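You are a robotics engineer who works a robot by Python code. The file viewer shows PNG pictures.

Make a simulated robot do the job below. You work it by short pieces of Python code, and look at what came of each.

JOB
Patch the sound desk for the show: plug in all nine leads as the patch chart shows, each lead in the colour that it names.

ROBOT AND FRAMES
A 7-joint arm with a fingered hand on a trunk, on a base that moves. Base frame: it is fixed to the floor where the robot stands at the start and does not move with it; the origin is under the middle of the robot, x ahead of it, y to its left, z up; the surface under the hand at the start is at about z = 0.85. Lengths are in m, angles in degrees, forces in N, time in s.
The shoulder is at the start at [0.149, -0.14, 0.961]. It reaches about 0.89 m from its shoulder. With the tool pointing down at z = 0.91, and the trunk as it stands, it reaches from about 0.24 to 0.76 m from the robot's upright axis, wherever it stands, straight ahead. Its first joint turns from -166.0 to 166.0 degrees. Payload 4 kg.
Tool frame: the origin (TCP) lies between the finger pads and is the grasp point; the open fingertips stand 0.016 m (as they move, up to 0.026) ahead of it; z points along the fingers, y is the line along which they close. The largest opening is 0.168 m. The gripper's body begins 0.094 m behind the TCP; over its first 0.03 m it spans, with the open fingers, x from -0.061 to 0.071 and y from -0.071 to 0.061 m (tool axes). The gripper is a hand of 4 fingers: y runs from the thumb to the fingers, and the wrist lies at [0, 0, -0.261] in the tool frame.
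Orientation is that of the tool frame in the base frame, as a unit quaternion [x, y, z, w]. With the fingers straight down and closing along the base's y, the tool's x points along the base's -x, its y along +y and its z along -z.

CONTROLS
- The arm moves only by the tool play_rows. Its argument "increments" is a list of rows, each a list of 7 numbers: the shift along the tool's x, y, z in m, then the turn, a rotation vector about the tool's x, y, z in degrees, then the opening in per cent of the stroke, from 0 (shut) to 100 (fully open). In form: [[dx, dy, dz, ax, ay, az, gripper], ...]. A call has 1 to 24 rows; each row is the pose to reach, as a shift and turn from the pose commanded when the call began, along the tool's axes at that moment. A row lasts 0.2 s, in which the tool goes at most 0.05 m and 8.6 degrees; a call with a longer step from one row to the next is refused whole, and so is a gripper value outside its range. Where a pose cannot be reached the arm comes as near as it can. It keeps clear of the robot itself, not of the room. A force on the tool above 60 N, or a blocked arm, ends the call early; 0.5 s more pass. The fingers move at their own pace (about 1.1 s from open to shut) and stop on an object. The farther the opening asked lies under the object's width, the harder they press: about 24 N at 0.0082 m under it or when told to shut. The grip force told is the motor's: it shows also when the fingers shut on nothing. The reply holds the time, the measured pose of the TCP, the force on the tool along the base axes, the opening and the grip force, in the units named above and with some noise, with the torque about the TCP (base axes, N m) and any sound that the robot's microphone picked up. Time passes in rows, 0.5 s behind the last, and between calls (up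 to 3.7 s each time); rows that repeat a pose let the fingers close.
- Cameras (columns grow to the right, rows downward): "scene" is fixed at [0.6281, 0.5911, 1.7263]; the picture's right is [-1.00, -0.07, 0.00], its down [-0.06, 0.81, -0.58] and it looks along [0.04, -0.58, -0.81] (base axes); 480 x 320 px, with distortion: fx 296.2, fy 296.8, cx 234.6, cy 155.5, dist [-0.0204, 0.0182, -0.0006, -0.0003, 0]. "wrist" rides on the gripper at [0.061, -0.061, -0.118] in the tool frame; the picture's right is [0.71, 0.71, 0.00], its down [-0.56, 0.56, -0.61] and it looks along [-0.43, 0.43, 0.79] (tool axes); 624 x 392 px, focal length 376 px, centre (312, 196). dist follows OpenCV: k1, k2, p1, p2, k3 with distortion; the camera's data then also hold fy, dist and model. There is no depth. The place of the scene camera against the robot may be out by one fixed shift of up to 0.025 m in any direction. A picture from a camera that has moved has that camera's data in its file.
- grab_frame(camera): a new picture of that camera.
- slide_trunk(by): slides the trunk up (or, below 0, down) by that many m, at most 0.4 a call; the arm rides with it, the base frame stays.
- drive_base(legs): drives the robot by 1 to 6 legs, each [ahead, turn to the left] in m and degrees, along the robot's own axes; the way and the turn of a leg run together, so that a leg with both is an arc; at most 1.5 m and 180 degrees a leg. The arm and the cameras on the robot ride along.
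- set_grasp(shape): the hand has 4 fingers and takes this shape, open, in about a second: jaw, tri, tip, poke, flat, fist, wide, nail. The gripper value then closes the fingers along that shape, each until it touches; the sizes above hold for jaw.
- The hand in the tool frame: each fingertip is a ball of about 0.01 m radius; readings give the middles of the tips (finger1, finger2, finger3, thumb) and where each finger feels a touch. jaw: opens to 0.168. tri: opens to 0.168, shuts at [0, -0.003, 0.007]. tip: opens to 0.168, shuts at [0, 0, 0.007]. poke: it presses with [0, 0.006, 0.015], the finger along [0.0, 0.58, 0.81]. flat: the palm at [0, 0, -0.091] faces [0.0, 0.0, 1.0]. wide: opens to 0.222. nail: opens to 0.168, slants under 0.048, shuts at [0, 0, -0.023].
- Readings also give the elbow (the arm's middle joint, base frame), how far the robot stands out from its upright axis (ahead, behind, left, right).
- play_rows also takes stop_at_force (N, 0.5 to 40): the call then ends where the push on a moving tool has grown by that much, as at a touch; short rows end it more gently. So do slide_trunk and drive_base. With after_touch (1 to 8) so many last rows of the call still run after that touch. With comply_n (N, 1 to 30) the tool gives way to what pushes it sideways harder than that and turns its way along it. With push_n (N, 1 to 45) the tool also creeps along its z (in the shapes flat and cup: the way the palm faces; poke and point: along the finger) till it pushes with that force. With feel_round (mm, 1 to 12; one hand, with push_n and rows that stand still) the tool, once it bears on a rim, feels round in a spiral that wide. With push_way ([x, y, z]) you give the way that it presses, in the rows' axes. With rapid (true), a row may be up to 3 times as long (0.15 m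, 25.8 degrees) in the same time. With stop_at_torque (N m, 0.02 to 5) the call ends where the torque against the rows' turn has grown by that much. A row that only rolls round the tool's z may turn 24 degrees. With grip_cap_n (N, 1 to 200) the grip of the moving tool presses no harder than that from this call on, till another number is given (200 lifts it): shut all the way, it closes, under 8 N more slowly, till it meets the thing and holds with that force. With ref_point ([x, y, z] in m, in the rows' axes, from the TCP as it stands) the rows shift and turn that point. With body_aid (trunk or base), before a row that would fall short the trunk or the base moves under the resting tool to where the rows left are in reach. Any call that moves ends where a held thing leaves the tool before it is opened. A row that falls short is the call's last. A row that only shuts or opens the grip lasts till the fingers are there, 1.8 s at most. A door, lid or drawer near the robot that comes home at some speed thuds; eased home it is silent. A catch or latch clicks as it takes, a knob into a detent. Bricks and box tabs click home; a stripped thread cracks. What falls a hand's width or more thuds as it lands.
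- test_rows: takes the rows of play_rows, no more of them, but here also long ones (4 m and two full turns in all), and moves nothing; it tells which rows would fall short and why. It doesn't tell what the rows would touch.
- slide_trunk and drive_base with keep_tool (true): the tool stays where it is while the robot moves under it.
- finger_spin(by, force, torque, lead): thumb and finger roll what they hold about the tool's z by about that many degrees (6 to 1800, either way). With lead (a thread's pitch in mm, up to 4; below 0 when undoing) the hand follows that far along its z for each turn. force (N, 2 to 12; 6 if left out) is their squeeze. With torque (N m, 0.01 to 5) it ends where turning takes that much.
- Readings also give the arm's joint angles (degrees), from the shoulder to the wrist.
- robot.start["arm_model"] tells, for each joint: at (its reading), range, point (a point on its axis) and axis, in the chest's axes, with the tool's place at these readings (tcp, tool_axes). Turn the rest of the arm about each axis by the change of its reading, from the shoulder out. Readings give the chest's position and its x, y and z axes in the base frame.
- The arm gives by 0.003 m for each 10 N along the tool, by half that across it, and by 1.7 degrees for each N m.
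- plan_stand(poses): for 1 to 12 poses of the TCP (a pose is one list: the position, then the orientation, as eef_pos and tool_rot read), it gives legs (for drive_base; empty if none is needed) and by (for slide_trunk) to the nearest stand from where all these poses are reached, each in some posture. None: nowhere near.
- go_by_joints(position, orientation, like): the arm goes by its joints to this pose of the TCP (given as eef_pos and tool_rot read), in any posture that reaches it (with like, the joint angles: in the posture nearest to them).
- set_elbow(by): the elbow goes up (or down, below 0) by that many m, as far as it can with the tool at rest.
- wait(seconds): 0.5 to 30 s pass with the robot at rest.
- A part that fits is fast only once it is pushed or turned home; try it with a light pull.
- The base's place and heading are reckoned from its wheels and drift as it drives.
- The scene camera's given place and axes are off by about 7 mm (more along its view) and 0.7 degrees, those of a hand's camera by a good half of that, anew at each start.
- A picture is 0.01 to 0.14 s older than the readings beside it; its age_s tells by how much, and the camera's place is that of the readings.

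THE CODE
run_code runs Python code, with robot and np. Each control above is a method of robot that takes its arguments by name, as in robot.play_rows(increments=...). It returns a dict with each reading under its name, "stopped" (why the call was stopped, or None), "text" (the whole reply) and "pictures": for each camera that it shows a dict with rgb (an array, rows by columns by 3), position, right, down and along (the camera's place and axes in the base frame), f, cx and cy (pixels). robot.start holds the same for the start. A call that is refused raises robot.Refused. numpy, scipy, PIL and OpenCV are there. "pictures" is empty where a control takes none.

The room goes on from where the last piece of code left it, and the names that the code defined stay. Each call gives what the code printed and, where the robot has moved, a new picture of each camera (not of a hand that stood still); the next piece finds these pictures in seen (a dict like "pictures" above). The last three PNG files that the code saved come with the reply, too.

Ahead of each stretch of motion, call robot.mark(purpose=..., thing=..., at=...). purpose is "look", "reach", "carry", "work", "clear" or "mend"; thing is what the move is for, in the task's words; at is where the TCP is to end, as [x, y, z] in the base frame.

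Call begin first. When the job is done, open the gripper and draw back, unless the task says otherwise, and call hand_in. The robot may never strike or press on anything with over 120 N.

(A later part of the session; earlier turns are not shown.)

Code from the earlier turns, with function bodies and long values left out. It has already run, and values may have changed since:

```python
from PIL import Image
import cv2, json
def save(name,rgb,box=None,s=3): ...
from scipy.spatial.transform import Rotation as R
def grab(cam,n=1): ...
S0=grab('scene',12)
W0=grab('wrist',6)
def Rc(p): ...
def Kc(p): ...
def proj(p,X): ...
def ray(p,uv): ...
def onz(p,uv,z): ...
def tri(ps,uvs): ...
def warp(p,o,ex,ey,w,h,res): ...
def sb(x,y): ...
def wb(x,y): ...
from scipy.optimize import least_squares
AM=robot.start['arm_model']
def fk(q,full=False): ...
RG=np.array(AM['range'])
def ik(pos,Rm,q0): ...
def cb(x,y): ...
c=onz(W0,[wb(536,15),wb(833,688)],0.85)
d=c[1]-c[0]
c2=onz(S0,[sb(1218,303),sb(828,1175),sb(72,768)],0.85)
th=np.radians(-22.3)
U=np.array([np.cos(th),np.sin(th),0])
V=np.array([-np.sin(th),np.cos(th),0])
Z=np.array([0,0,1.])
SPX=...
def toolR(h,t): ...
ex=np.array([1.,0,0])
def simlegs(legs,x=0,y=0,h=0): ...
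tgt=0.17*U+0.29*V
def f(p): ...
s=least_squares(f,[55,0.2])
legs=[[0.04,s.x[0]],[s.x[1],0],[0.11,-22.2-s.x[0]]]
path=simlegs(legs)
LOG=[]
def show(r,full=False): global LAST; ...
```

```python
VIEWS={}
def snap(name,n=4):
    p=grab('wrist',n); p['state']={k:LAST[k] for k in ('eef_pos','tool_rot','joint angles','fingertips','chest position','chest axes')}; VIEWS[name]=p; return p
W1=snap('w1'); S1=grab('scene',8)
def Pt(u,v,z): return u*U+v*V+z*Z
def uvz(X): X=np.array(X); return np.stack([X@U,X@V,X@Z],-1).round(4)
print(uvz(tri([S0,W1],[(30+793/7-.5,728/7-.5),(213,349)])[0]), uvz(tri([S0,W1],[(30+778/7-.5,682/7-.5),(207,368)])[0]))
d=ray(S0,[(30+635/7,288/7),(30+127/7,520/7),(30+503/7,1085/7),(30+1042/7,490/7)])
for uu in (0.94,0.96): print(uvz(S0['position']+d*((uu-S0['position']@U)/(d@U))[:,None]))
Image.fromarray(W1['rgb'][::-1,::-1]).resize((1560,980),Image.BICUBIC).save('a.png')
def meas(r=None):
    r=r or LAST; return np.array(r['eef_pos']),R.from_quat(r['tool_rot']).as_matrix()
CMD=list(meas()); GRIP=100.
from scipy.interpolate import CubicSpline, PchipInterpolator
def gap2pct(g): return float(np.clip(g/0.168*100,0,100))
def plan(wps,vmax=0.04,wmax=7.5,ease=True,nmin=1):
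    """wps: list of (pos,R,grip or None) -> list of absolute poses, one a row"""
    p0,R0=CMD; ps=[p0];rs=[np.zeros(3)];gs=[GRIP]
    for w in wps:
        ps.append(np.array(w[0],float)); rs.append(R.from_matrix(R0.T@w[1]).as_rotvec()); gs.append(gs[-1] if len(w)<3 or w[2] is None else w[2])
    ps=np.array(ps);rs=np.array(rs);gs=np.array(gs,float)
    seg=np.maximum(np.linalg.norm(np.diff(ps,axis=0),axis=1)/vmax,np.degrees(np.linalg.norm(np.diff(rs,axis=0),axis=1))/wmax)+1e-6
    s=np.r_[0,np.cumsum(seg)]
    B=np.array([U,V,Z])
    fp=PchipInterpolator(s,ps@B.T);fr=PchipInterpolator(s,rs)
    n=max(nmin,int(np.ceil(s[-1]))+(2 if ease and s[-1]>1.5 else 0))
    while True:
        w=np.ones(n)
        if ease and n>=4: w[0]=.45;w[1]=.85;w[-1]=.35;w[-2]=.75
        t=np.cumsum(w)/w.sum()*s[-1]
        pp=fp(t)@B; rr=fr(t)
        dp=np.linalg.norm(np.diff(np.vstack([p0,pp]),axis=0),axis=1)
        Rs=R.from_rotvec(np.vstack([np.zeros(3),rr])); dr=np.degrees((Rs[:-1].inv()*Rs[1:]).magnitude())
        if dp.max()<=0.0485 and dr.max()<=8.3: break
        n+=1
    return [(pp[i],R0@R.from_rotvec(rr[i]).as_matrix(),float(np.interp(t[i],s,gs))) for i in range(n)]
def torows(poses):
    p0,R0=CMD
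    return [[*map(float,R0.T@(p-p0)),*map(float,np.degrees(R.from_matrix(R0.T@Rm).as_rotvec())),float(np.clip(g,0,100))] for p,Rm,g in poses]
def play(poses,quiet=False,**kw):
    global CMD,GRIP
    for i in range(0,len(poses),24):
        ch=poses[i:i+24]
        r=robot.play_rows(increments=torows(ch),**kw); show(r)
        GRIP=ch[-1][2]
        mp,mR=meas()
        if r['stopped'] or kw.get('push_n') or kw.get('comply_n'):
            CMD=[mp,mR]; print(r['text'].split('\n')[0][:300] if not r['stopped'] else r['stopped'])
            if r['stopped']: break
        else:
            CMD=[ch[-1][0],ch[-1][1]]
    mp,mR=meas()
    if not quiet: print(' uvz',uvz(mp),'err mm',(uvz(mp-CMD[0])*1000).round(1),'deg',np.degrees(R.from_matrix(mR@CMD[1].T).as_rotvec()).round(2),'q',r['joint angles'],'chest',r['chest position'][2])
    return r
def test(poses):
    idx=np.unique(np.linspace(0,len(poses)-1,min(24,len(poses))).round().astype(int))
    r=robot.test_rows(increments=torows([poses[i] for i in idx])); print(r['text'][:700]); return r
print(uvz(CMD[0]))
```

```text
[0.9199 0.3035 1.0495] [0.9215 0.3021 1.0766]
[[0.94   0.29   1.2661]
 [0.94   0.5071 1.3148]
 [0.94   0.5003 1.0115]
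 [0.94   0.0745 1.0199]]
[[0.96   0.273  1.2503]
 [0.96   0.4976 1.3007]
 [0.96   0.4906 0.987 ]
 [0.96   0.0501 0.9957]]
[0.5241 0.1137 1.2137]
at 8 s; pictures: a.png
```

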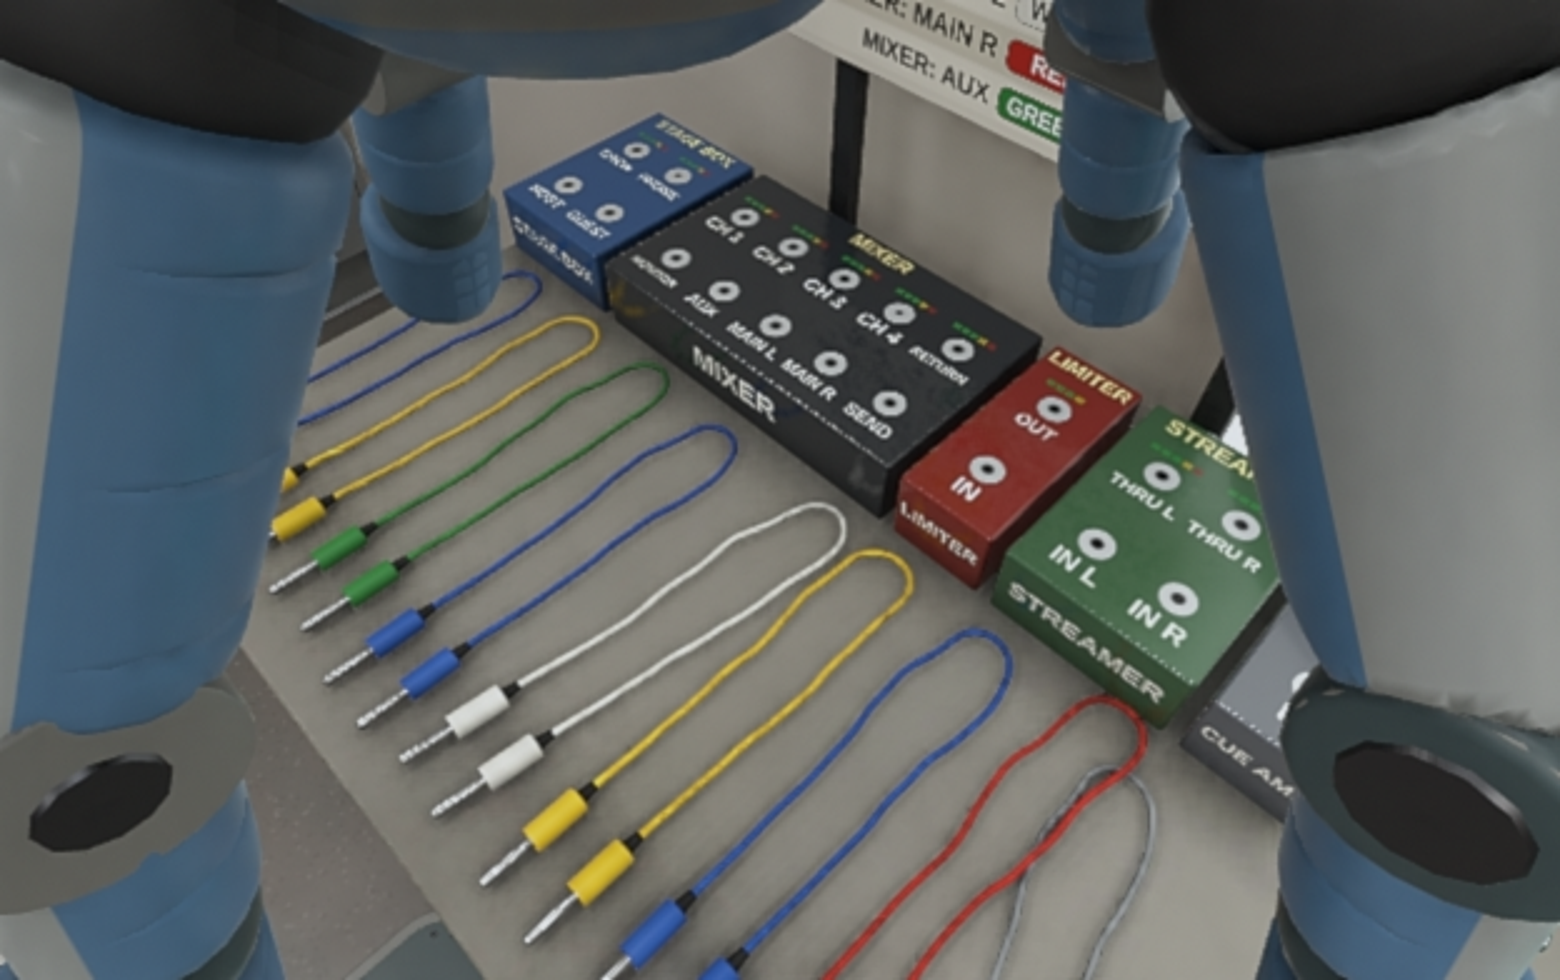

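```python
T=Pt(0.60,0.23,1.19)
ps=plan([(T,toolR(U,36),100)]); test(ps)
robot.mark(purpose='look',thing='patch chart',at=T.round(3).tolist())
play(ps)
W2=snap('w2')
Image.fromarray(W2['rgb'][::-1,::-1]).resize((1560,980),Image.BICUBIC).save('a.png')
```

```text
every row is in reach
fingertips at the last pose, as now bent (base frame): [[0.622, 0.064, 1.146], [0.72, 0.023, 1.223], [0.671, -0.098, 1.223], [0.572, -0.058, 1.146]]
t 10.8 stop None pos [0.6427, -0.0146, 1.1909] F [0.0, 0.2, -0.6] gap 0.1678 gf 0.0
 uvz [0.6002 0.2304 1.1909] err mm [0.2 0.4 0.9] deg [ 0.15 -0.09 -0.09] q [13.2, -21.3, -58.2, 125.6, 19.7, 75.9, -57.4] chest 1.0908
at 11 s; pictures: scene, wrist, a.png
```

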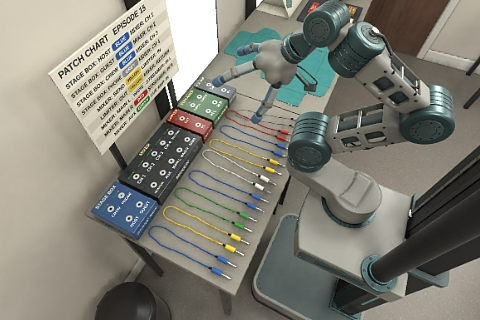

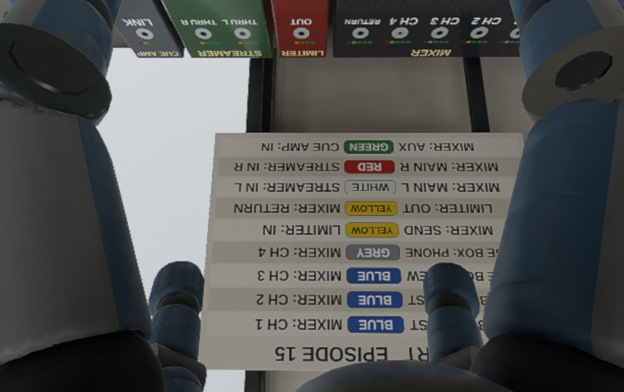

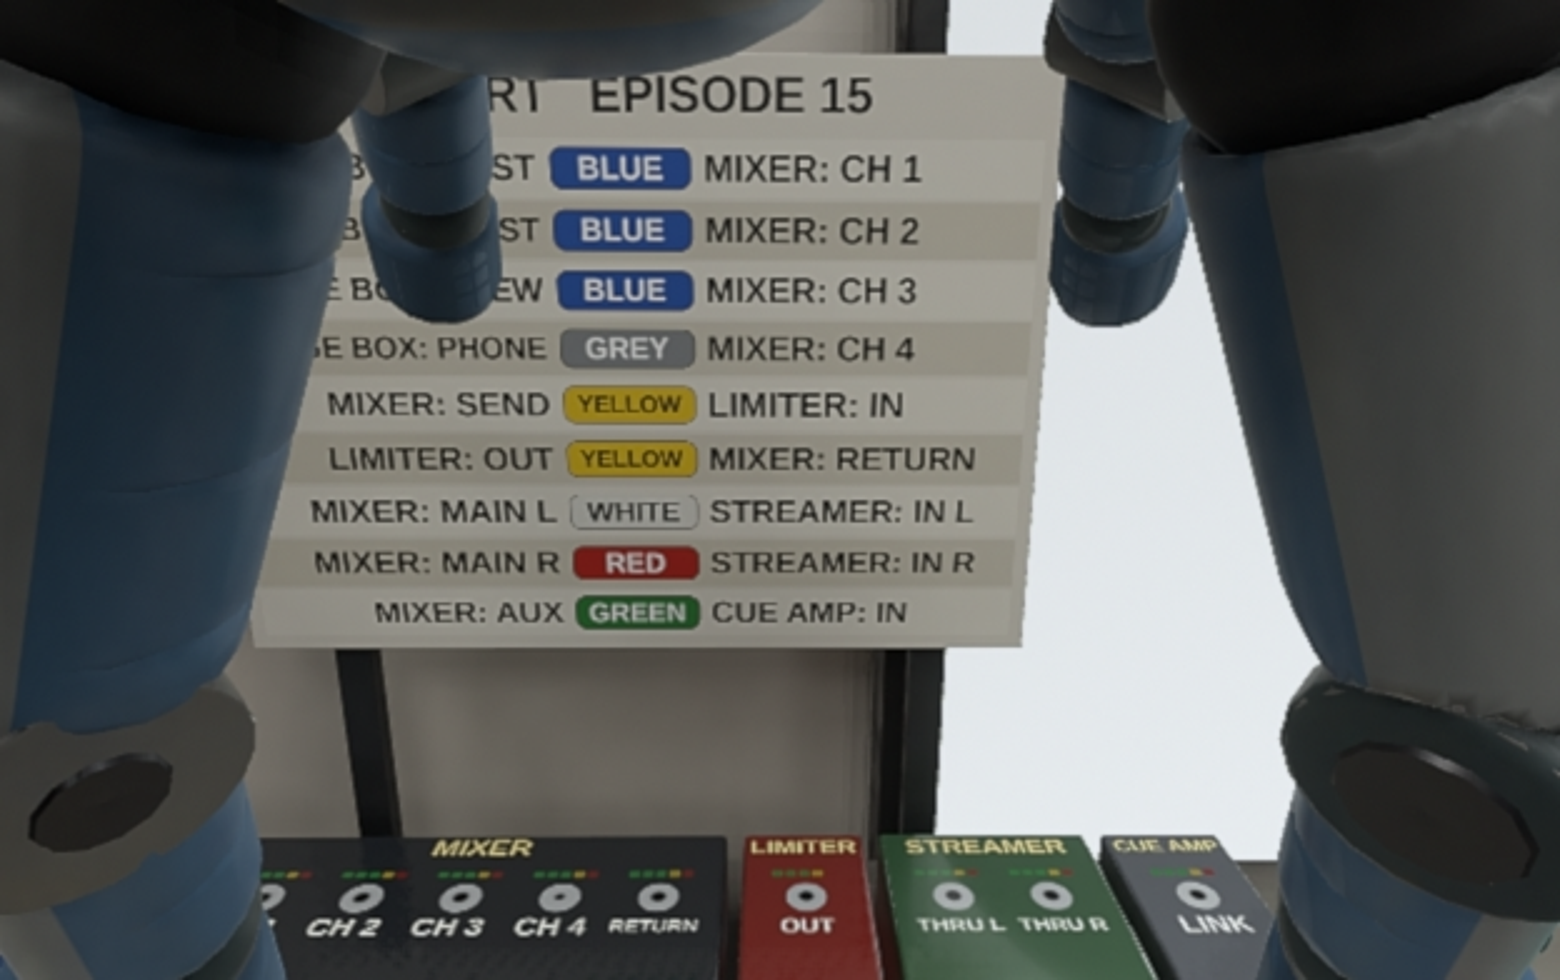

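```python
T=Pt(0.62,0.46,1.05)
ps=plan([(T,toolR(U,8),100)]); test(ps)
robot.mark(purpose='reach',thing='blue lead',at=T.round(3).tolist())
play(ps)
W3=snap('w3')
def up(p,name='a.png',s=2.5): Image.fromarray(p['rgb'][::-1,::-1]).resize((int(624*s),int(392*s)),Image.BICUBIC).save(name)
up(W3)
```

```text
every row is in reach
fingertips at the last pose, as now bent (base frame): [[0.714, 0.275, 1.034], [0.834, 0.225, 1.052], [0.784, 0.104, 1.052], [0.664, 0.153, 1.034]]
t 13.1 stop None pos [0.7493, 0.1861, 1.0507] F [0.0, -0.5, -0.3] gap 0.1678 gf 0.0
 uvz [0.6226 0.4565 1.0507] err mm [ 2.6 -3.5  0.7] deg [-0.15 -0.11 -0.31] q [-27.1, -2.2, -22.0, 127.1, 10.9, 67.5, -25.8] chest 1.0906
at 13 s; pictures: scene, wrist, a.png
```

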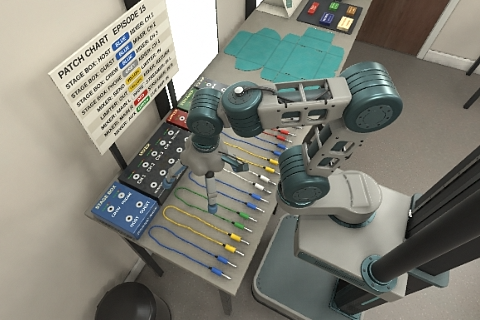

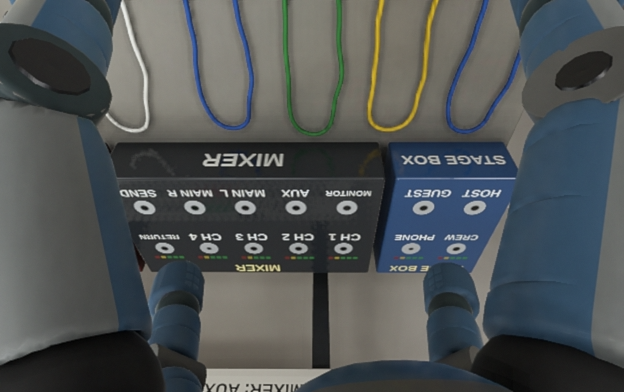

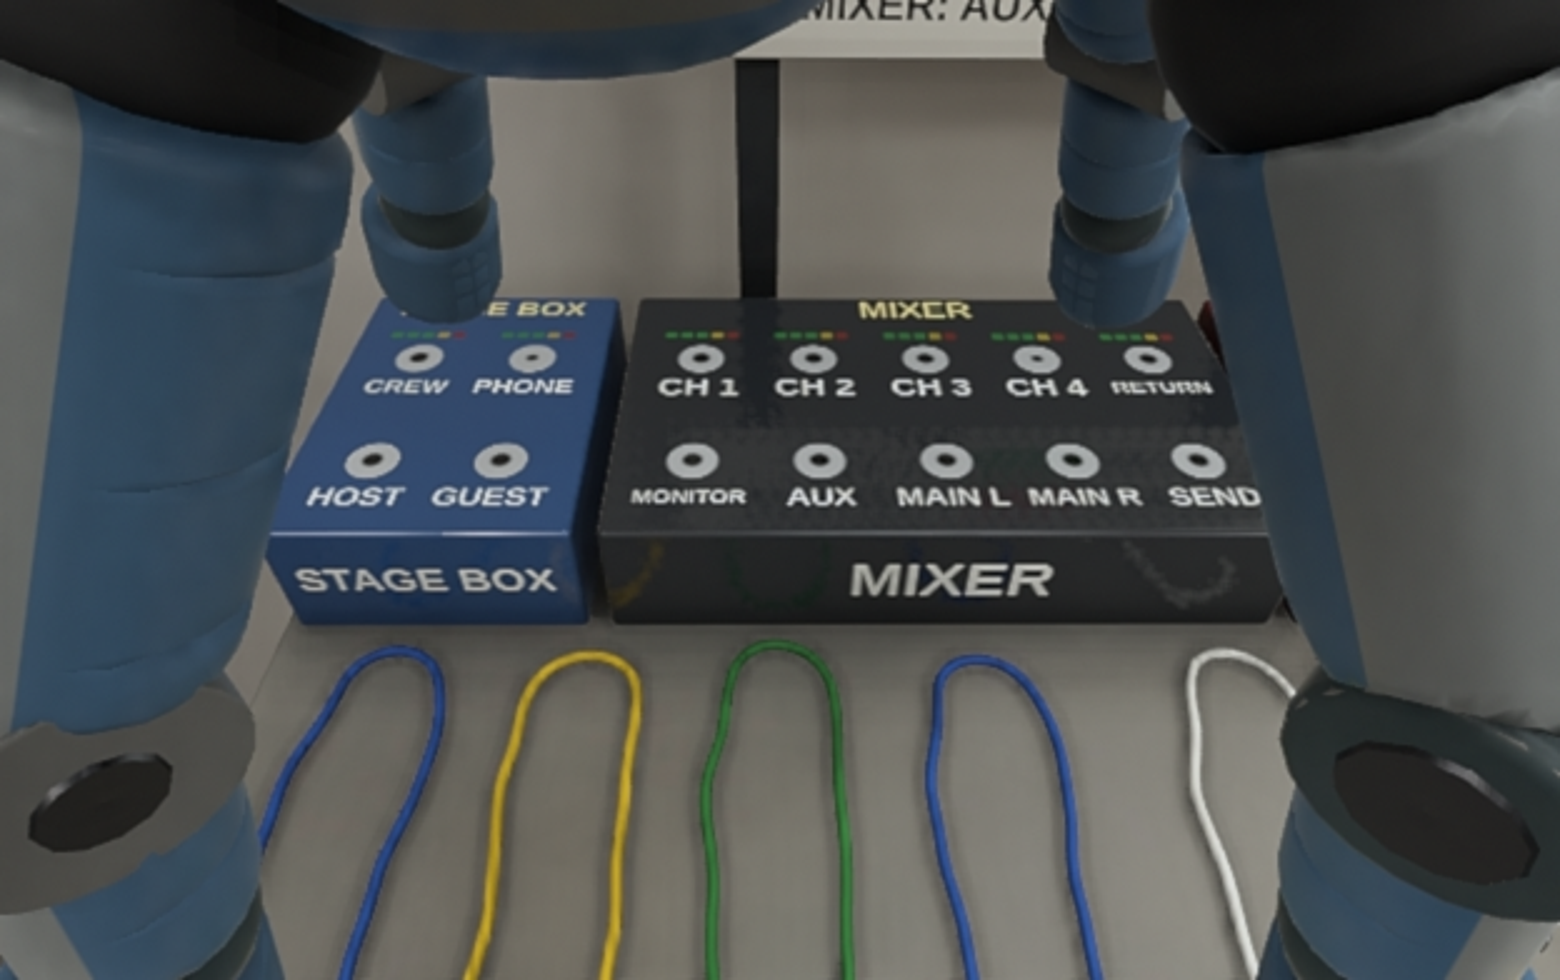

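```python
from scipy import ndimage as ndi
for n,p in VIEWS.items():
    pos,Rm=np.array(p['state']['eef_pos']),R.from_quat(p['state']['tool_rot']).as_matrix()
    print(n,(Rm.T@(p['position']-pos)).round(4),(Rc(p)@Rm).round(3).tolist())
def ringfit(p,X0,rad=0.0105):
    X=np.array(X0,float); res=0.0004; n=101
    for it in range(3):
        im=warp(p,X-50*res*U-50*res*V,V,U,n,n,res).astype(float).min(2)
        yy,xx=np.mgrid[:n,:n]-50
        if it==0:
            k=((np.hypot(xx,yy)*res<rad)&(np.hypot(xx,yy)*res>0.004)).astype(float); k2=((np.hypot(xx,yy)*res<rad+.003)&(np.hypot(xx,yy)*res>=rad)).astype(float)
            k=k/k.sum()-k2/k2.sum(); c=cv2.filter2D(im,-1,k,borderType=cv2.BORDER_REPLICATE); c[np.hypot(xx,yy)>30]=-1e9
            iy,ix=np.unravel_index(c.argmax(),c.shape); X=X+(ix-50)*res*V+(iy-50)*res*U; continue
        m=np.hypot(xx,yy)*res<rad+0.003
        x=xx[m]*res*1e3;y=yy[m]*res*1e3;I=im[m]
        def f(a):
            r=np.hypot(x-a[0],y-a[1]); sg=lambda t:1/(1+np.exp(-t/abs(a[4])))
            return a[5]+(a[6]-a[5])*sg(a[2]-r)-(a[6]-a[7])*sg(a[3]-r)-I
        s=least_squares(f,[0,0,10.3,4,.5,np.percentile(I,10),np.percentile(I,80),I.min()],loss='soft_l1',f_scale=10)
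        X=X+s.x[0]*1e-3*V+s.x[1]*1e-3*U
    return X,proj(p,X)[0],s.x,np.sqrt(np.mean(s.fun**2))
def fl(x,y,s=2.5): return np.array([624-x/s-.5,392-y/s-.5])
PX={'w1':{'CREW':(636,150),'PHONE':(678,176),'HOST':(568,185),'GUEST':(609,213),'CH1':(745,217),'CH2':(793,246),'CH3':(844,278),'CH4':(899,313),'RETURN':(958,349),'MON':(676,258),'AUX':(724,290),'MAINL':(775,325),'MAINR':(830,363),'SEND':(889,403),'LOUT':(1054,409),'LIN':(987,469),'SOL':(1162,475),'SOR':(1242,525),'SINL':(1097,543),'SINR':(1178,599)},
'w2':{'CH2':(362,898),'CH3':(460,898),'CH4':(560,897),'RETURN':(658,897),'LOUT':(806,896),'SOL':(953,896),'SOR':(1052,895),'CLINK':(1198,895)},
'w3':{'CREW':(419,358),'PHONE':(532,358),'HOST':(372,460),'GUEST':(501,460),'CH1':(701,358),'CH2':(813,358),'CH3':(925,358),'CH4':(1036,359),'RETURN':(1148,359),'MON':(692,460),'AUX':(819,460),'MAINL':(946,461),'MAINR':(1072,461),'SEND':(1198,461)}}
OBS=[]
for vn,d in PX.items():
    for k,xy in d.items():
        X,uv,a,e=ringfit(VIEWS[vn],onz(VIEWS[vn],fl(*xy),0.905)[0]); OBS.append((vn,k,uv)); print(vn,k,uvz(X),(uv-fl(*xy)).round(1),a[2:5].round(2),round(e,1))
SOBS={}
for k,xy in SPX.items():
    X,uv,a,e=ringfit(S0,onz(S0,sb(*xy),0.905)[0]); SOBS[k]=uv
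print({k:(SOBS[k]-sb(*SPX[k])).round(1).tolist() for k in SOBS})
```

```text
w1 [ 0.0605 -0.0616 -0.1177] [[0.707, 0.707, 0.001], [-0.557, 0.558, -0.615], [-0.435, 0.434, 0.789]]
w2 [ 0.0625 -0.0602 -0.1182] [[0.707, 0.708, -0.002], [-0.559, 0.556, -0.616], [-0.435, 0.437, 0.788]]
w3 [ 0.0631 -0.0613 -0.116 ] [[0.709, 0.705, 0.002], [-0.556, 0.561, -0.613], [-0.433, 0.434, 0.79]]
w1 CREW [0.8605 0.6089 0.905 ] [-0.3 -0.1] [10.21  3.5   1.15] 8.1
w1 PHONE [0.8607 0.5591 0.905 ] [-0.1 -0. ] [ 10.32 -27.04   0.82] 12.5
w1 HOST [0.7934 0.6095 0.905 ] [-0.2 -0. ] [10.35  3.5   1.1 ] 6.6
w1 GUEST [0.7936 0.5597 0.905 ] [-0.3  0. ] [10.23  3.5   1.03] 6.7
w1 CH1 [0.8612 0.4847 0.905 ] [-0.  -0.2] [10.16  3.51  1.08] 5.5
w1 CH2 [0.8614 0.4349 0.905 ] [-0.1 -0.5] [10.23  3.41  1.06] 6.0
w1 CH3 [0.8617 0.3851 0.905 ] [-0.2 -0.5] [10.46  3.31  0.96] 7.8
w1 CH4 [0.8618 0.3352 0.905 ] [-0.2 -0.1] [ 10.54 -17.87   0.68] 16.5
w1 RETURN [0.8621 0.2856 0.905 ] [-0.  -0.3] [10.4   3.57  0.81] 7.7
w1 MON [0.7938 0.4849 0.905 ] [-0.1 -0.1] [10.27  3.47  1.01] 6.0
w1 AUX [0.794  0.4351 0.905 ] [-0.1 -0.4] [10.38  3.61  0.88] 7.6
w1 MAINL [0.7943 0.3853 0.905 ] [-0.3 -0.3] [10.42  3.48  0.88] 6.5
w1 MAINR [0.7945 0.3354 0.905 ] [-0.3 -0.1] [10.58  3.49  0.76] 7.8
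w1 SEND [0.7948 0.2856 0.905 ] [-0.4 -0.1] [10.39  3.46  0.74] 7.9
w1 LOUT [0.8625 0.2109 0.905 ] [-0.1 -0.1] [10.42  3.31  0.8 ] 7.4
w1 LIN [0.7951 0.2108 0.905 ] [-0.2 -0.2] [10.42  3.37  0.69] 7.1
w1 SOL [0.8629 0.1361 0.905 ] [-0.1 -0.5] [10.22  3.31  0.7 ] 6.9
w1 SOR [0.863  0.0865 0.905 ] [ 0.4 -0.1] [10.18  3.46  0.62] 9.0
w1 SINL [0.7954 0.136  0.905 ] [-0.1 -0.4] [10.28  3.33  0.62] 5.5
w1 SINR [0.7957 0.0861 0.905 ] [-0.2 -0. ] [10.2   3.45  0.57] 5.9
w2 CH2 [0.8635 0.4455 0.905 ] [ 0.1 -0.1] [10.54  3.53  0.62] 8.5
w2 CH3 [0.8634 0.395  0.905 ] [-0.4  0.1] [10.44  3.48  0.61] 7.3
w2 CH4 [0.8632 0.3446 0.905 ] [-0.  -0.2] [ 10.45 -65.69   0.5 ] 15.9
w2 RETURN [0.8632 0.2946 0.905 ] [-0.2 -0. ] [10.31  3.43  0.6 ] 6.3
w2 LOUT [0.863  0.2195 0.905 ] [-0.2 -0.2] [10.37  3.38  0.63] 6.9
w2 SOL [0.8628 0.1448 0.905 ] [-0.2  0. ] [10.09  3.58  0.62] 6.3
w2 SOR [0.8628 0.0951 0.905 ] [ 0.2 -0.2] [10.14  3.44  0.64] 4.6
w2 CLINK [0.8626 0.0209 0.905 ] [ 0. -0.] [10.08  3.45  0.61] 5.2
w3 CREW [0.8587 0.6155 0.905 ] [-0.2  0. ] [10.16  3.38  0.61] 6.0
w3 PHONE [0.8584 0.5655 0.905 ] [-0.3 -0.2] [  10.24 -138.      0.51] 15.5
w3 HOST [0.7915 0.6155 0.905 ] [-0.3 -0.1] [10.3   3.54  0.43] 7.5
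w3 GUEST [0.7915 0.5654 0.905 ] [-0.1 -0.2] [10.27  3.56  0.42] 7.5
w3 CH1 [0.8585 0.491  0.905 ] [-0.1 -0.2] [10.19  3.43  0.55] 8.1
w3 CH2 [0.8585 0.4413 0.905 ] [-0.3 -0.3] [10.28  3.47  0.55] 7.6
w3 CH3 [0.8584 0.3918 0.905 ] [-0.2 -0.4] [10.24  3.43  0.56] 7.8
w3 CH4 [0.8582 0.3424 0.905 ] [-0.5 -0.2] [ 10.25 -19.5    0.47] 17.0
w3 RETURN [0.8583 0.2932 0.905 ] [-0.  -0.2] [10.12  3.45  0.55] 8.3
w3 MON [0.7916 0.4906 0.905 ] [-0.3 -0.2] [10.18  3.6   0.43] 7.6
w3 AUX [0.7916 0.4409 0.905 ] [-0.3 -0.2] [10.19  3.51  0.45] 7.6
w3 MAINL [0.7916 0.3913 0.905 ] [-0.2  0.1] [10.18  3.51  0.44] 7.9
w3 MAINR [0.7917 0.3417 0.905 ] [-0.3  0.1] [10.18  3.52  0.44] 8.1
w3 SEND [0.7917 0.2924 0.905 ] [-0.2  0.1] [10.1   3.53  0.44] 8.2
{'CREW': [0.2, 0.1], 'PHONE': [0.2, 0.0], 'HOST': [0.1, 0.1], 'GUEST': [0.4, 0.3], 'CH1': [0.3, 0.2], 'CH2': [0.2, 0.4], 'CH3': [0.2, 0.2], 'CH4': [0.2, 0.3], 'RETURN': [0.3, 0.4], 'MON': [0.2, -0.1], 'AUX': [0.2, 0.0], 'MAINL': [0.1, 0.3], 'MAINR': [0.1, 0.2], 'SEND': [0.1, 0.1], 'LOUT': [0.2, 0.2], 'LIN': [0.2, 0.1], 'SOL': [0.3, 0.3], 'SOR': [0.0, 0.1], 'SINL': [-0.1, 0.1], 'SINR': [0.3, 0.3], 'CLINK': [0.3, -0.3], 'CIN': [0.4, 0.2]}
at 13 s; pictures: none, as the robot has not moved
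```

```python
L=[robot.grab_frame(camera='wrist')['pictures']['wrist'] for i in range(8)]
for p in L: print(uvz(p['position']),p['right'],p['along'],p['age_s'])
print(uvz(W3['position']),W3['right'],W3['along'])
p=LAST['pictures'].get('wrist'); print(None if p is None else (uvz(p['position']),p['along']))
p=seen['wrist']; print(uvz(p['position']),p['along'])
print(LAST['text'])
# arm model against readings
for r in [robot.start]+LOG:
    pos,Rm=fk(r['joint angles']); C=np.array(r['chest axes']).T; X=np.array(r['chest position'])+C@pos
    print((uvz(X-np.array(r['eef_pos']))*1000).round(1),np.degrees(R.from_matrix(C@Rm@R.from_quat(r['tool_rot']).as_matrix().T).as_rotvec()).round(2),r['chest position'],r['chest axes'][0],r['robot x, y, heading'])
```

```text
[0.5191 0.4586 1.153 ] [ 0.3819  0.9243 -0.0036] [ 0.6637 -0.2769 -0.6949] 0.019
[0.5191 0.4586 1.153 ] [ 0.3819  0.9243 -0.0036] [ 0.6637 -0.2769 -0.6949] 0.019
[0.5191 0.4586 1.153 ] [ 0.3819  0.9243 -0.0036] [ 0.6637 -0.2769 -0.6949] 0.019
[0.5191 0.4586 1.153 ] [ 0.3819  0.9243 -0.0036] [ 0.6637 -0.2769 -0.6949] 0.019
[0.5191 0.4586 1.153 ] [ 0.3819  0.9243 -0.0036] [ 0.6637 -0.2769 -0.6949] 0.019
[0.5191 0.4586 1.153 ] [ 0.3819  0.9243 -0.0036] [ 0.6637 -0.2769 -0.6949] 0.019
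[0.5191 0.4586 1.153 ] [ 0.3819  0.9243 -0.0036] [ 0.6637 -0.2769 -0.6949] 0.019
[0.5191 0.4586 1.153 ] [ 0.3819  0.9243 -0.0036] [ 0.6637 -0.2769 -0.6949] 0.019
[0.5191 0.4586 1.153 ] [ 0.3819  0.9243 -0.0036] [ 0.6637 -0.2769 -0.6949]
None
[0.5191 0.4586 1.153 ] [ 0.6637 -0.2769 -0.6949]
clock: 13.1
eef_pos: [0.7493, 0.1861, 1.0507]
tool_rot: [0.555, 0.829, 0.013, 0.07]
wrist_force: [0.0, -0.5, -0.3]
ft_torque: [-0.04, 0.01, -0.03]
finger_gap: 0.1678
finger_force: 0.0
shape: jaw
fingertips: [[0.0926, 0.0006, 0.0067], [0.0003, 0.093, 0.0075], [-0.0925, -0.0003, 0.0067], [-0.0005, -0.0926, 0.0075]]
joint angles: [-27.1, -2.2, -22.0, 127.1, 10.9, 67.5, -25.8]
elbow: [0.4319, 0.1804, 1.3496]
joints allow a turn about the tool's z of: [210.0, -160.0]
trunk travel left (down, up): [-0.575, 0.015]
robot x, y, heading: [0.2758, 0.1961, -22.4]
stands out: [0.526, 0.255, 0.267, 0.267]
chest position: [0.2749, 0.197, 1.0906]
chest axes: [[0.9256, -0.3785, 0.0], [0.3785, 0.9256, -0.0001], [0.0001, 0.0001, 1.0]]
[-0.6  0.1 -0.8] [-0.02 -0.09  0.01] [-0.0004, 0.0001, 1.0411] [1.0, 0.0, 0.0] [0.0006, 0.0019, -0.3]
[-0.5  1.5  0.9] [-0.02 -0.08  0.01] [-0.0002, 0.0013, 1.0919] [1.0, 0.0, -0.0001] [0.0006, 0.0019, -0.3]
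[ 1.3 -0.3 -0.1] [0.   0.03 0.12] [0.2751, 0.1968, 1.0908] [0.9256, -0.3786, -0.0003] [0.2758, 0.1961, -22.4]
[ 0.8  0.1 -0.3] [-0.07 -0.11  0.03] [0.2749, 0.197, 1.0908] [0.9256, -0.3785, -0.0001] [0.2758, 0.1961, -22.4]
[ 0.   0.5 -1.2] [-0.06  0.04  0.12] [0.2749, 0.197, 1.0906] [0.9256, -0.3785, 0.0] [0.2758, 0.1961, -22.4]
at 13 s; pictures: none, as the robot has not moved
```

```python
NAMES=list(SPX.keys())
def corr(p,m,d=None):
    """m: mount error (camera axes: shift mm, rot deg); d: error of the tool pose (base axes, about the camera)"""
    q=dict(p); C=Rc(p).T; C=R.from_matrix(C).as_matrix()
    pos=p['position']+C@(np.array(m[:3])*1e-3); C=C@R.from_rotvec(np.radians(m[3:6])).as_matrix()
    if d is not None:
        pos=pos+np.array(d[:3])*1e-3; C=R.from_rotvec(np.radians(d[3:6])).as_matrix()@C
    q['position']=pos; q['right'],q['down'],q['along']=C.T; return q
EXTRA=[]  # (view,name,uv) of further fixed points
def BA(verbose=True):
    global MW,MS,SOCK,DV,XP
    vs=sorted({o[0] for o in OBS+EXTRA}-{'S'}); en=sorted({o[1] for o in EXTRA})
    x0=np.r_[np.zeros(12),905.,np.zeros(6*len(vs)),np.ravel([onz(S0,SOBS[k],.905)[0][:2]*1e3 for k in NAMES])]
    for k in en:
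        oo=[o for o in EXTRA if o[1]==k]; x0=np.r_[x0,tri([S0 if o[0]=='S' else VIEWS[o[0]] for o in oo],[o[2] for o in oo])[0]*1e3]
    def unpack(x):
        i=13; dv={v:x[i+6*j:i+6*j+6] for j,v in enumerate(vs)}; i+=6*len(vs)
        so={k:np.r_[x[i+2*j:i+2*j+2],x[12]]*1e-3 for j,k in enumerate(NAMES)}; i+=2*len(NAMES)
        xp={k:x[i+3*j:i+3*j+3]*1e-3 for j,k in enumerate(en)}
        return x[:6],x[6:12],so,dv,xp
    def f(x,split=False):
        mw,ms,so,dv,xp=unpack(x); cams={v:corr(VIEWS[v],mw,dv[v]) for v in vs}; cams['S']=corr(S0,ms)
        a=[]
        for v in vs:
            oo=[o for o in OBS if o[0]==v]
            if oo: a.append(((proj(cams[v],[so[o[1]] for o in oo])-np.array([o[2] for o in oo]))/0.2).ravel())
        b=((proj(cams['S'],[so[k] for k in NAMES])-np.array([SOBS[k] for k in NAMES]))/0.2).ravel()
        e=[(proj(cams[o[0]],xp[o[1]])[0]-o[2])/0.5 for o in EXTRA]
        pr=[mw/np.array([2.5,2.5,2.5,.3,.3,.3]),ms/np.array([15,15,15,.6,.6,.6])]+[dv[v]/np.array([.8,.8,.8,.12,.12,.12]) for v in vs]
        if split: return a,b,e
        return np.concatenate(a+[b]+e+pr)
    s=least_squares(f,x0,loss='soft_l1',f_scale=2)
    MW,MS,SOCK,DV,XP=unpack(s.x); a,b,e=f(s.x,True)
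    if verbose:
        cov=np.linalg.inv(s.jac.T@s.jac); sd=np.sqrt(np.diag(cov))
        print('MW',MW.round(2),sd[:6].round(2),'MS',MS.round(2),'z',s.x[12].round(1),sd[12].round(1))
        print('rms px',[round(float(np.sqrt(np.mean(t**2))*.2),2) for t in a],round(float(np.sqrt(np.mean(b**2))*.2),2), [ (t*.5).round(1).tolist() for t in e])
        for v in vs: print(v,DV[v].round(2))
        print({k:uvz(SOCK[k])[:2].tolist() for k in NAMES}); print({k:uvz(XP[k]).tolist() for k in XP})
BA()
```

```text
MW [ 0.27  0.15 -0.05 -0.31 -0.01 -0.5 ] [1.87 1.75 1.86 0.13 0.15 0.16] MS [-1.23 -1.37  6.91 -0.95 -0.39 -0.41] z 904.8 2.5
rms px [0.03, 0.03, 0.02] 0.03 []
w1 [-0.03  0.26  0.11  0.04  0.01  0.07]
w2 [-0.09 -0.52 -0.33 -0.08  0.08 -0.06]
w3 [ 0.11  0.26  0.23  0.01 -0.09 -0.03]
{'CREW': [0.8624, 0.6179], 'PHONE': [0.8629, 0.5676], 'HOST': [0.7942, 0.6172], 'GUEST': [0.7948, 0.5669], 'CH1': [0.864, 0.4925], 'CH2': [0.8646, 0.4422], 'CH3': [0.8652, 0.392], 'CH4': [0.8657, 0.3417], 'RETURN': [0.8664, 0.2916], 'MON': [0.7957, 0.4916], 'AUX': [0.7963, 0.4414], 'MAINL': [0.7969, 0.3912], 'MAINR': [0.7976, 0.3409], 'SEND': [0.7982, 0.2908], 'LOUT': [0.8673, 0.2162], 'LIN': [0.7991, 0.2154], 'SOL': [0.8682, 0.1408], 'SOR': [0.8688, 0.0906], 'SINL': [0.8, 0.1401], 'SINR': [0.8006, 0.0898], 'CLINK': [0.8697, 0.015], 'CIN': [0.8018, 0.0144]}
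{}
at 13 s; pictures: none, as the robot has not moved
```

```python
def SC(p): return corr(p,MS)
def WC(p): return corr(p,MW)
def topview(p,u0,u1,v0,v1,z,res=0.001,grid=0.05,name=None):
    w=int(round((v1-v0)/res));h=int(round((u1-u0)/res))
    im=warp(p,Pt(u1,v1,z),-V,-U,w,h,res).copy()
    if grid:
        for u in np.arange(np.ceil(u0/grid)*grid,u1,grid):
            y=int(round((u1-u)/res)); cv2.line(im,(0,y),(8,y),(255,0,255),1); cv2.putText(im,'%.3f'%u,(10,y+4),0,.4,(255,0,255),1)
        for v in np.arange(np.ceil(v0/grid)*grid,v1,grid):
            x=int(round((v1-v)/res)); cv2.line(im,(x,h-8),(x,h),(255,0,255),1); cv2.putText(im,'%.3f'%v,(x-18,h-12),0,.4,(255,0,255),1)
    if name: Image.fromarray(im).save(name)
    return im
COL={'blue':(50,95,190),'yellow':(225,195,50),'green':(45,140,60),'red':(205,55,50),'white':(235,235,230),'grey':(150,155,160)}
def colmask(im,c):
    im=im.astype(float); r,g,b=im[...,0],im[...,1],im[...,2]; s=im.sum(2)+30
    if c=='blue': return (b-r)/s>0.17
    if c=='yellow': return ((r+g)/2-b)/s>0.17
    if c=='green': return (g-(r+b)/2)/s>0.13
    if c=='red': return (r-(g+b)/2)/s>0.17
    if c=='white': return im.min(2)>195
    if c=='grey': return ((b-r)/s>0.003)&((b-r)/s<0.06)&(s>300)
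def barrels(p,c,u0=.44,u1=.6,v0=-.04,v1=.66,z=0.8565):
    res=0.0005; im=topview(p,u0,u1,v0,v1,z,res,0); m=colmask(im,c).astype(np.uint8)
    m=cv2.morphologyEx(m,cv2.MORPH_OPEN,cv2.getStructuringElement(cv2.MORPH_ELLIPSE,(15,15)))
    lab,n=ndi.label(m); out=[]
    for i in range(1,n+1):
        yy,xx=np.nonzero(lab==i); uv=np.c_[u1-yy*res,v1-xx*res]
        if len(uv)<500 or len(uv)>4000: continue
        w,e=np.linalg.eigh(np.cov(uv.T)); d=e[:,1]*np.sign(e[0,1])
        out.append((uv.mean(0).round(4).tolist(),round(float(np.degrees(np.arctan2(d[1],d[0]))),1),(np.sqrt(12*w[::-1])*1e3).round(1).tolist()))
    return sorted(out,key=lambda o:-o[0][1])
for c in COL:
    print(c,'S',barrels(SC(S0),c)); print(c,'W',barrels(corr(W1,MW,DV['w1']),c))
topview(SC(S0),.4,.95,-.06,.7,.8565,0.0006,name='a.png');
```

```text
blue S [([0.5015, 0.622], 0.5, [28.2, 12.3]), ([0.5013, 0.5862], -0.5, [27.7, 12.2]), ([0.4993, 0.3967], -0.6, [27.4, 12.7]), ([0.4991, 0.3609], -1.3, [27.4, 13.0]), ([0.5008, 0.1702], 1.5, [25.5, 14.2]), ([0.5018, 0.1346], -2.9, [26.9, 14.6])]
blue W [([0.4982, 0.3957], 1.1, [30.3, 15.7]), ([0.4987, 0.3597], 1.5, [29.9, 15.3]), ([0.5011, 0.1697], 0.5, [30.1, 13.6])]
yellow S [([0.4976, 0.5477], 0.6, [30.2, 15.7]), ([0.498, 0.5118], -1.0, [31.1, 15.6]), ([0.5015, 0.2467], 0.5, [30.6, 17.5]), ([0.501, 0.2106], -3.4, [30.8, 17.3]), ([0.5185, 0.1023], -0.6, [21.3, 9.6]), ([0.5157, 0.0704], 5.8, [22.3, 10.7])]
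yellow W [([0.4972, 0.5103], 4.3, [30.4, 19.7]), ([0.5004, 0.2448], 0.6, [31.1, 15.6]), ([0.5008, 0.2088], 1.3, [30.8, 15.3])]
green S [([0.5048, 0.4728], -0.0, [28.2, 13.4]), ([0.5059, 0.4369], -0.5, [27.5, 13.5])]
green W [([0.5046, 0.4722], 1.5, [29.9, 16.5]), ([0.5053, 0.4359], 1.2, [29.5, 15.9])]
red S [([0.5181, 0.099], -0.5, [31.3, 19.5]), ([0.5173, 0.068], 7.1, [30.3, 18.7])]
red W [([0.4963, 0.5096], 5.7, [26.0, 15.2]), ([0.5058, 0.2444], 25.1, [13.5, 12.2]), ([0.5025, 0.2087], 3.9, [21.3, 12.3])]
white S [([0.5046, 0.321], -5.8, [29.2, 11.9]), ([0.5016, 0.2846], -8.3, [28.8, 12.0])]
white W [([0.5046, 0.324], -7.2, [28.7, 9.9]), ([0.5008, 0.2878], -6.4, [28.2, 9.0])]
grey S [([0.5925, 0.1752], 6.1, [15.6, 10.4]), ([0.5689, 0.1374], 6.2, [20.9, 11.2])]
grey W []
at 13 s; pictures: a.png
```

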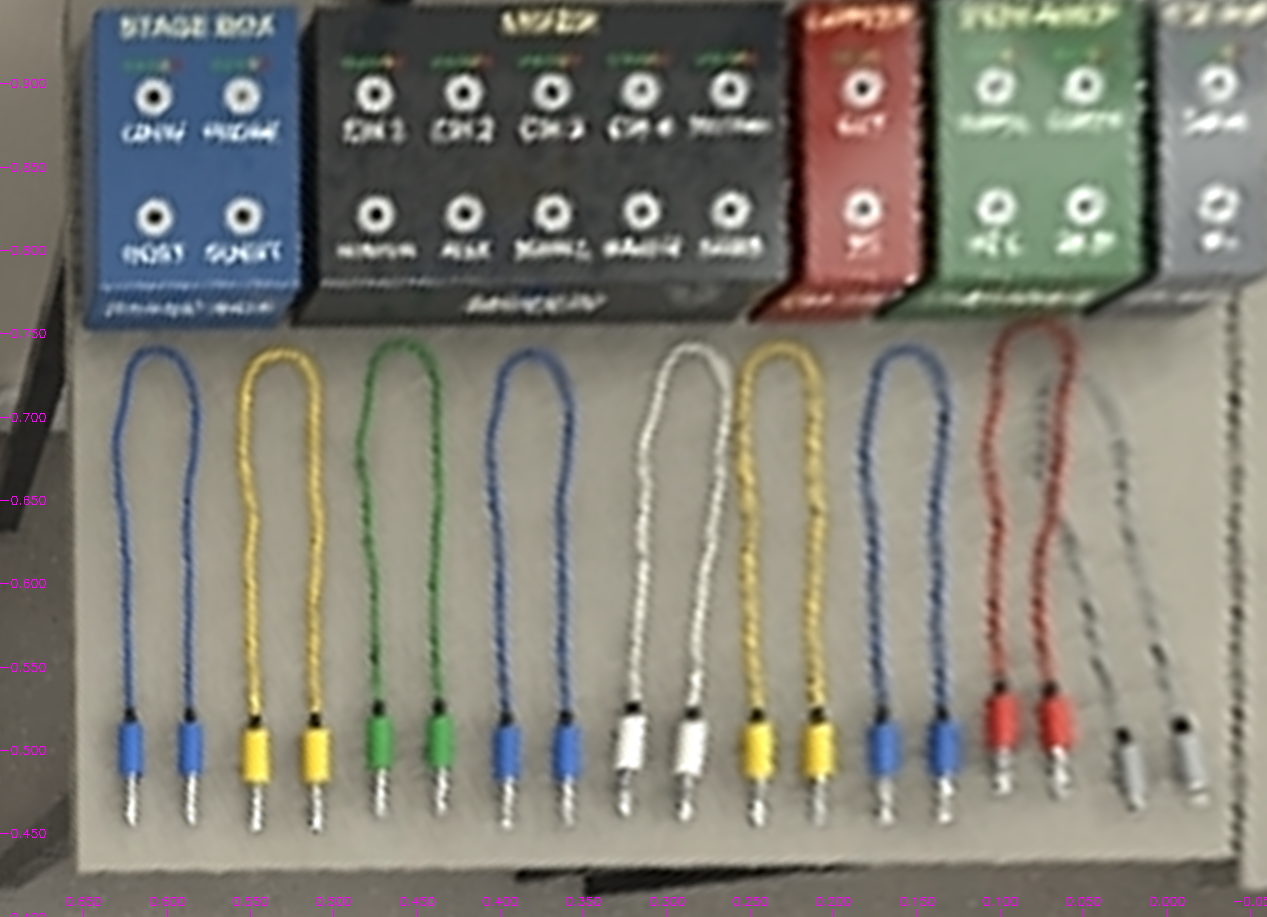

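```python
def hd(a): a=np.radians(a); return np.cos(a)*U+np.sin(a)*V
def PT(a): return np.array([-a/2**.5,a/2**.5,0.007])
def pp(X,az,t,g=None,a=0.0165):
    Rm=toolR(hd(az),t); return (np.array(X)-Rm@PT(a),Rm,g)
w=pp(Pt(0.5095,0.622,0.91),0,-45,gap2pct(0.048))
ps=plan([w]); test(ps)
robot.mark(purpose='reach',thing='blue lead, first plug',at=w[0].round(3).tolist())
play(ps); print(LAST['fingertips'])
W4=snap('w4'); up(W4); S=grab('scene',6); save('b.png',S['rgb'],(110,130,330,300),6)
```

```text
every row is in reach
fingertips at the last pose, as now bent (base frame): [[0.678, 0.464, 0.968], [0.764, 0.429, 0.875], [0.714, 0.307, 0.875], [0.628, 0.343, 0.968]]
t 15.6 stop None pos [0.6985, 0.3847, 0.9258] F [0.5, -0.6, 0.2] gap 0.0491 gf 0.1
 uvz [0.5003 0.621  0.9258] err mm [-2.5 -1.  -0.8] deg [-0.21  0.15  0.2 ] q [-42.0, 17.6, 42.3, 95.4, -72.6, 72.4, 44.8] chest 1.0906
[[0.0288, 0.0001, 0.0048], [0.0004, 0.0294, 0.0038], [-0.0289, -0.0002, 0.0039], [0.0003, -0.0293, 0.0036]]
at 16 s; pictures: scene, wrist, a.png, b.png
```

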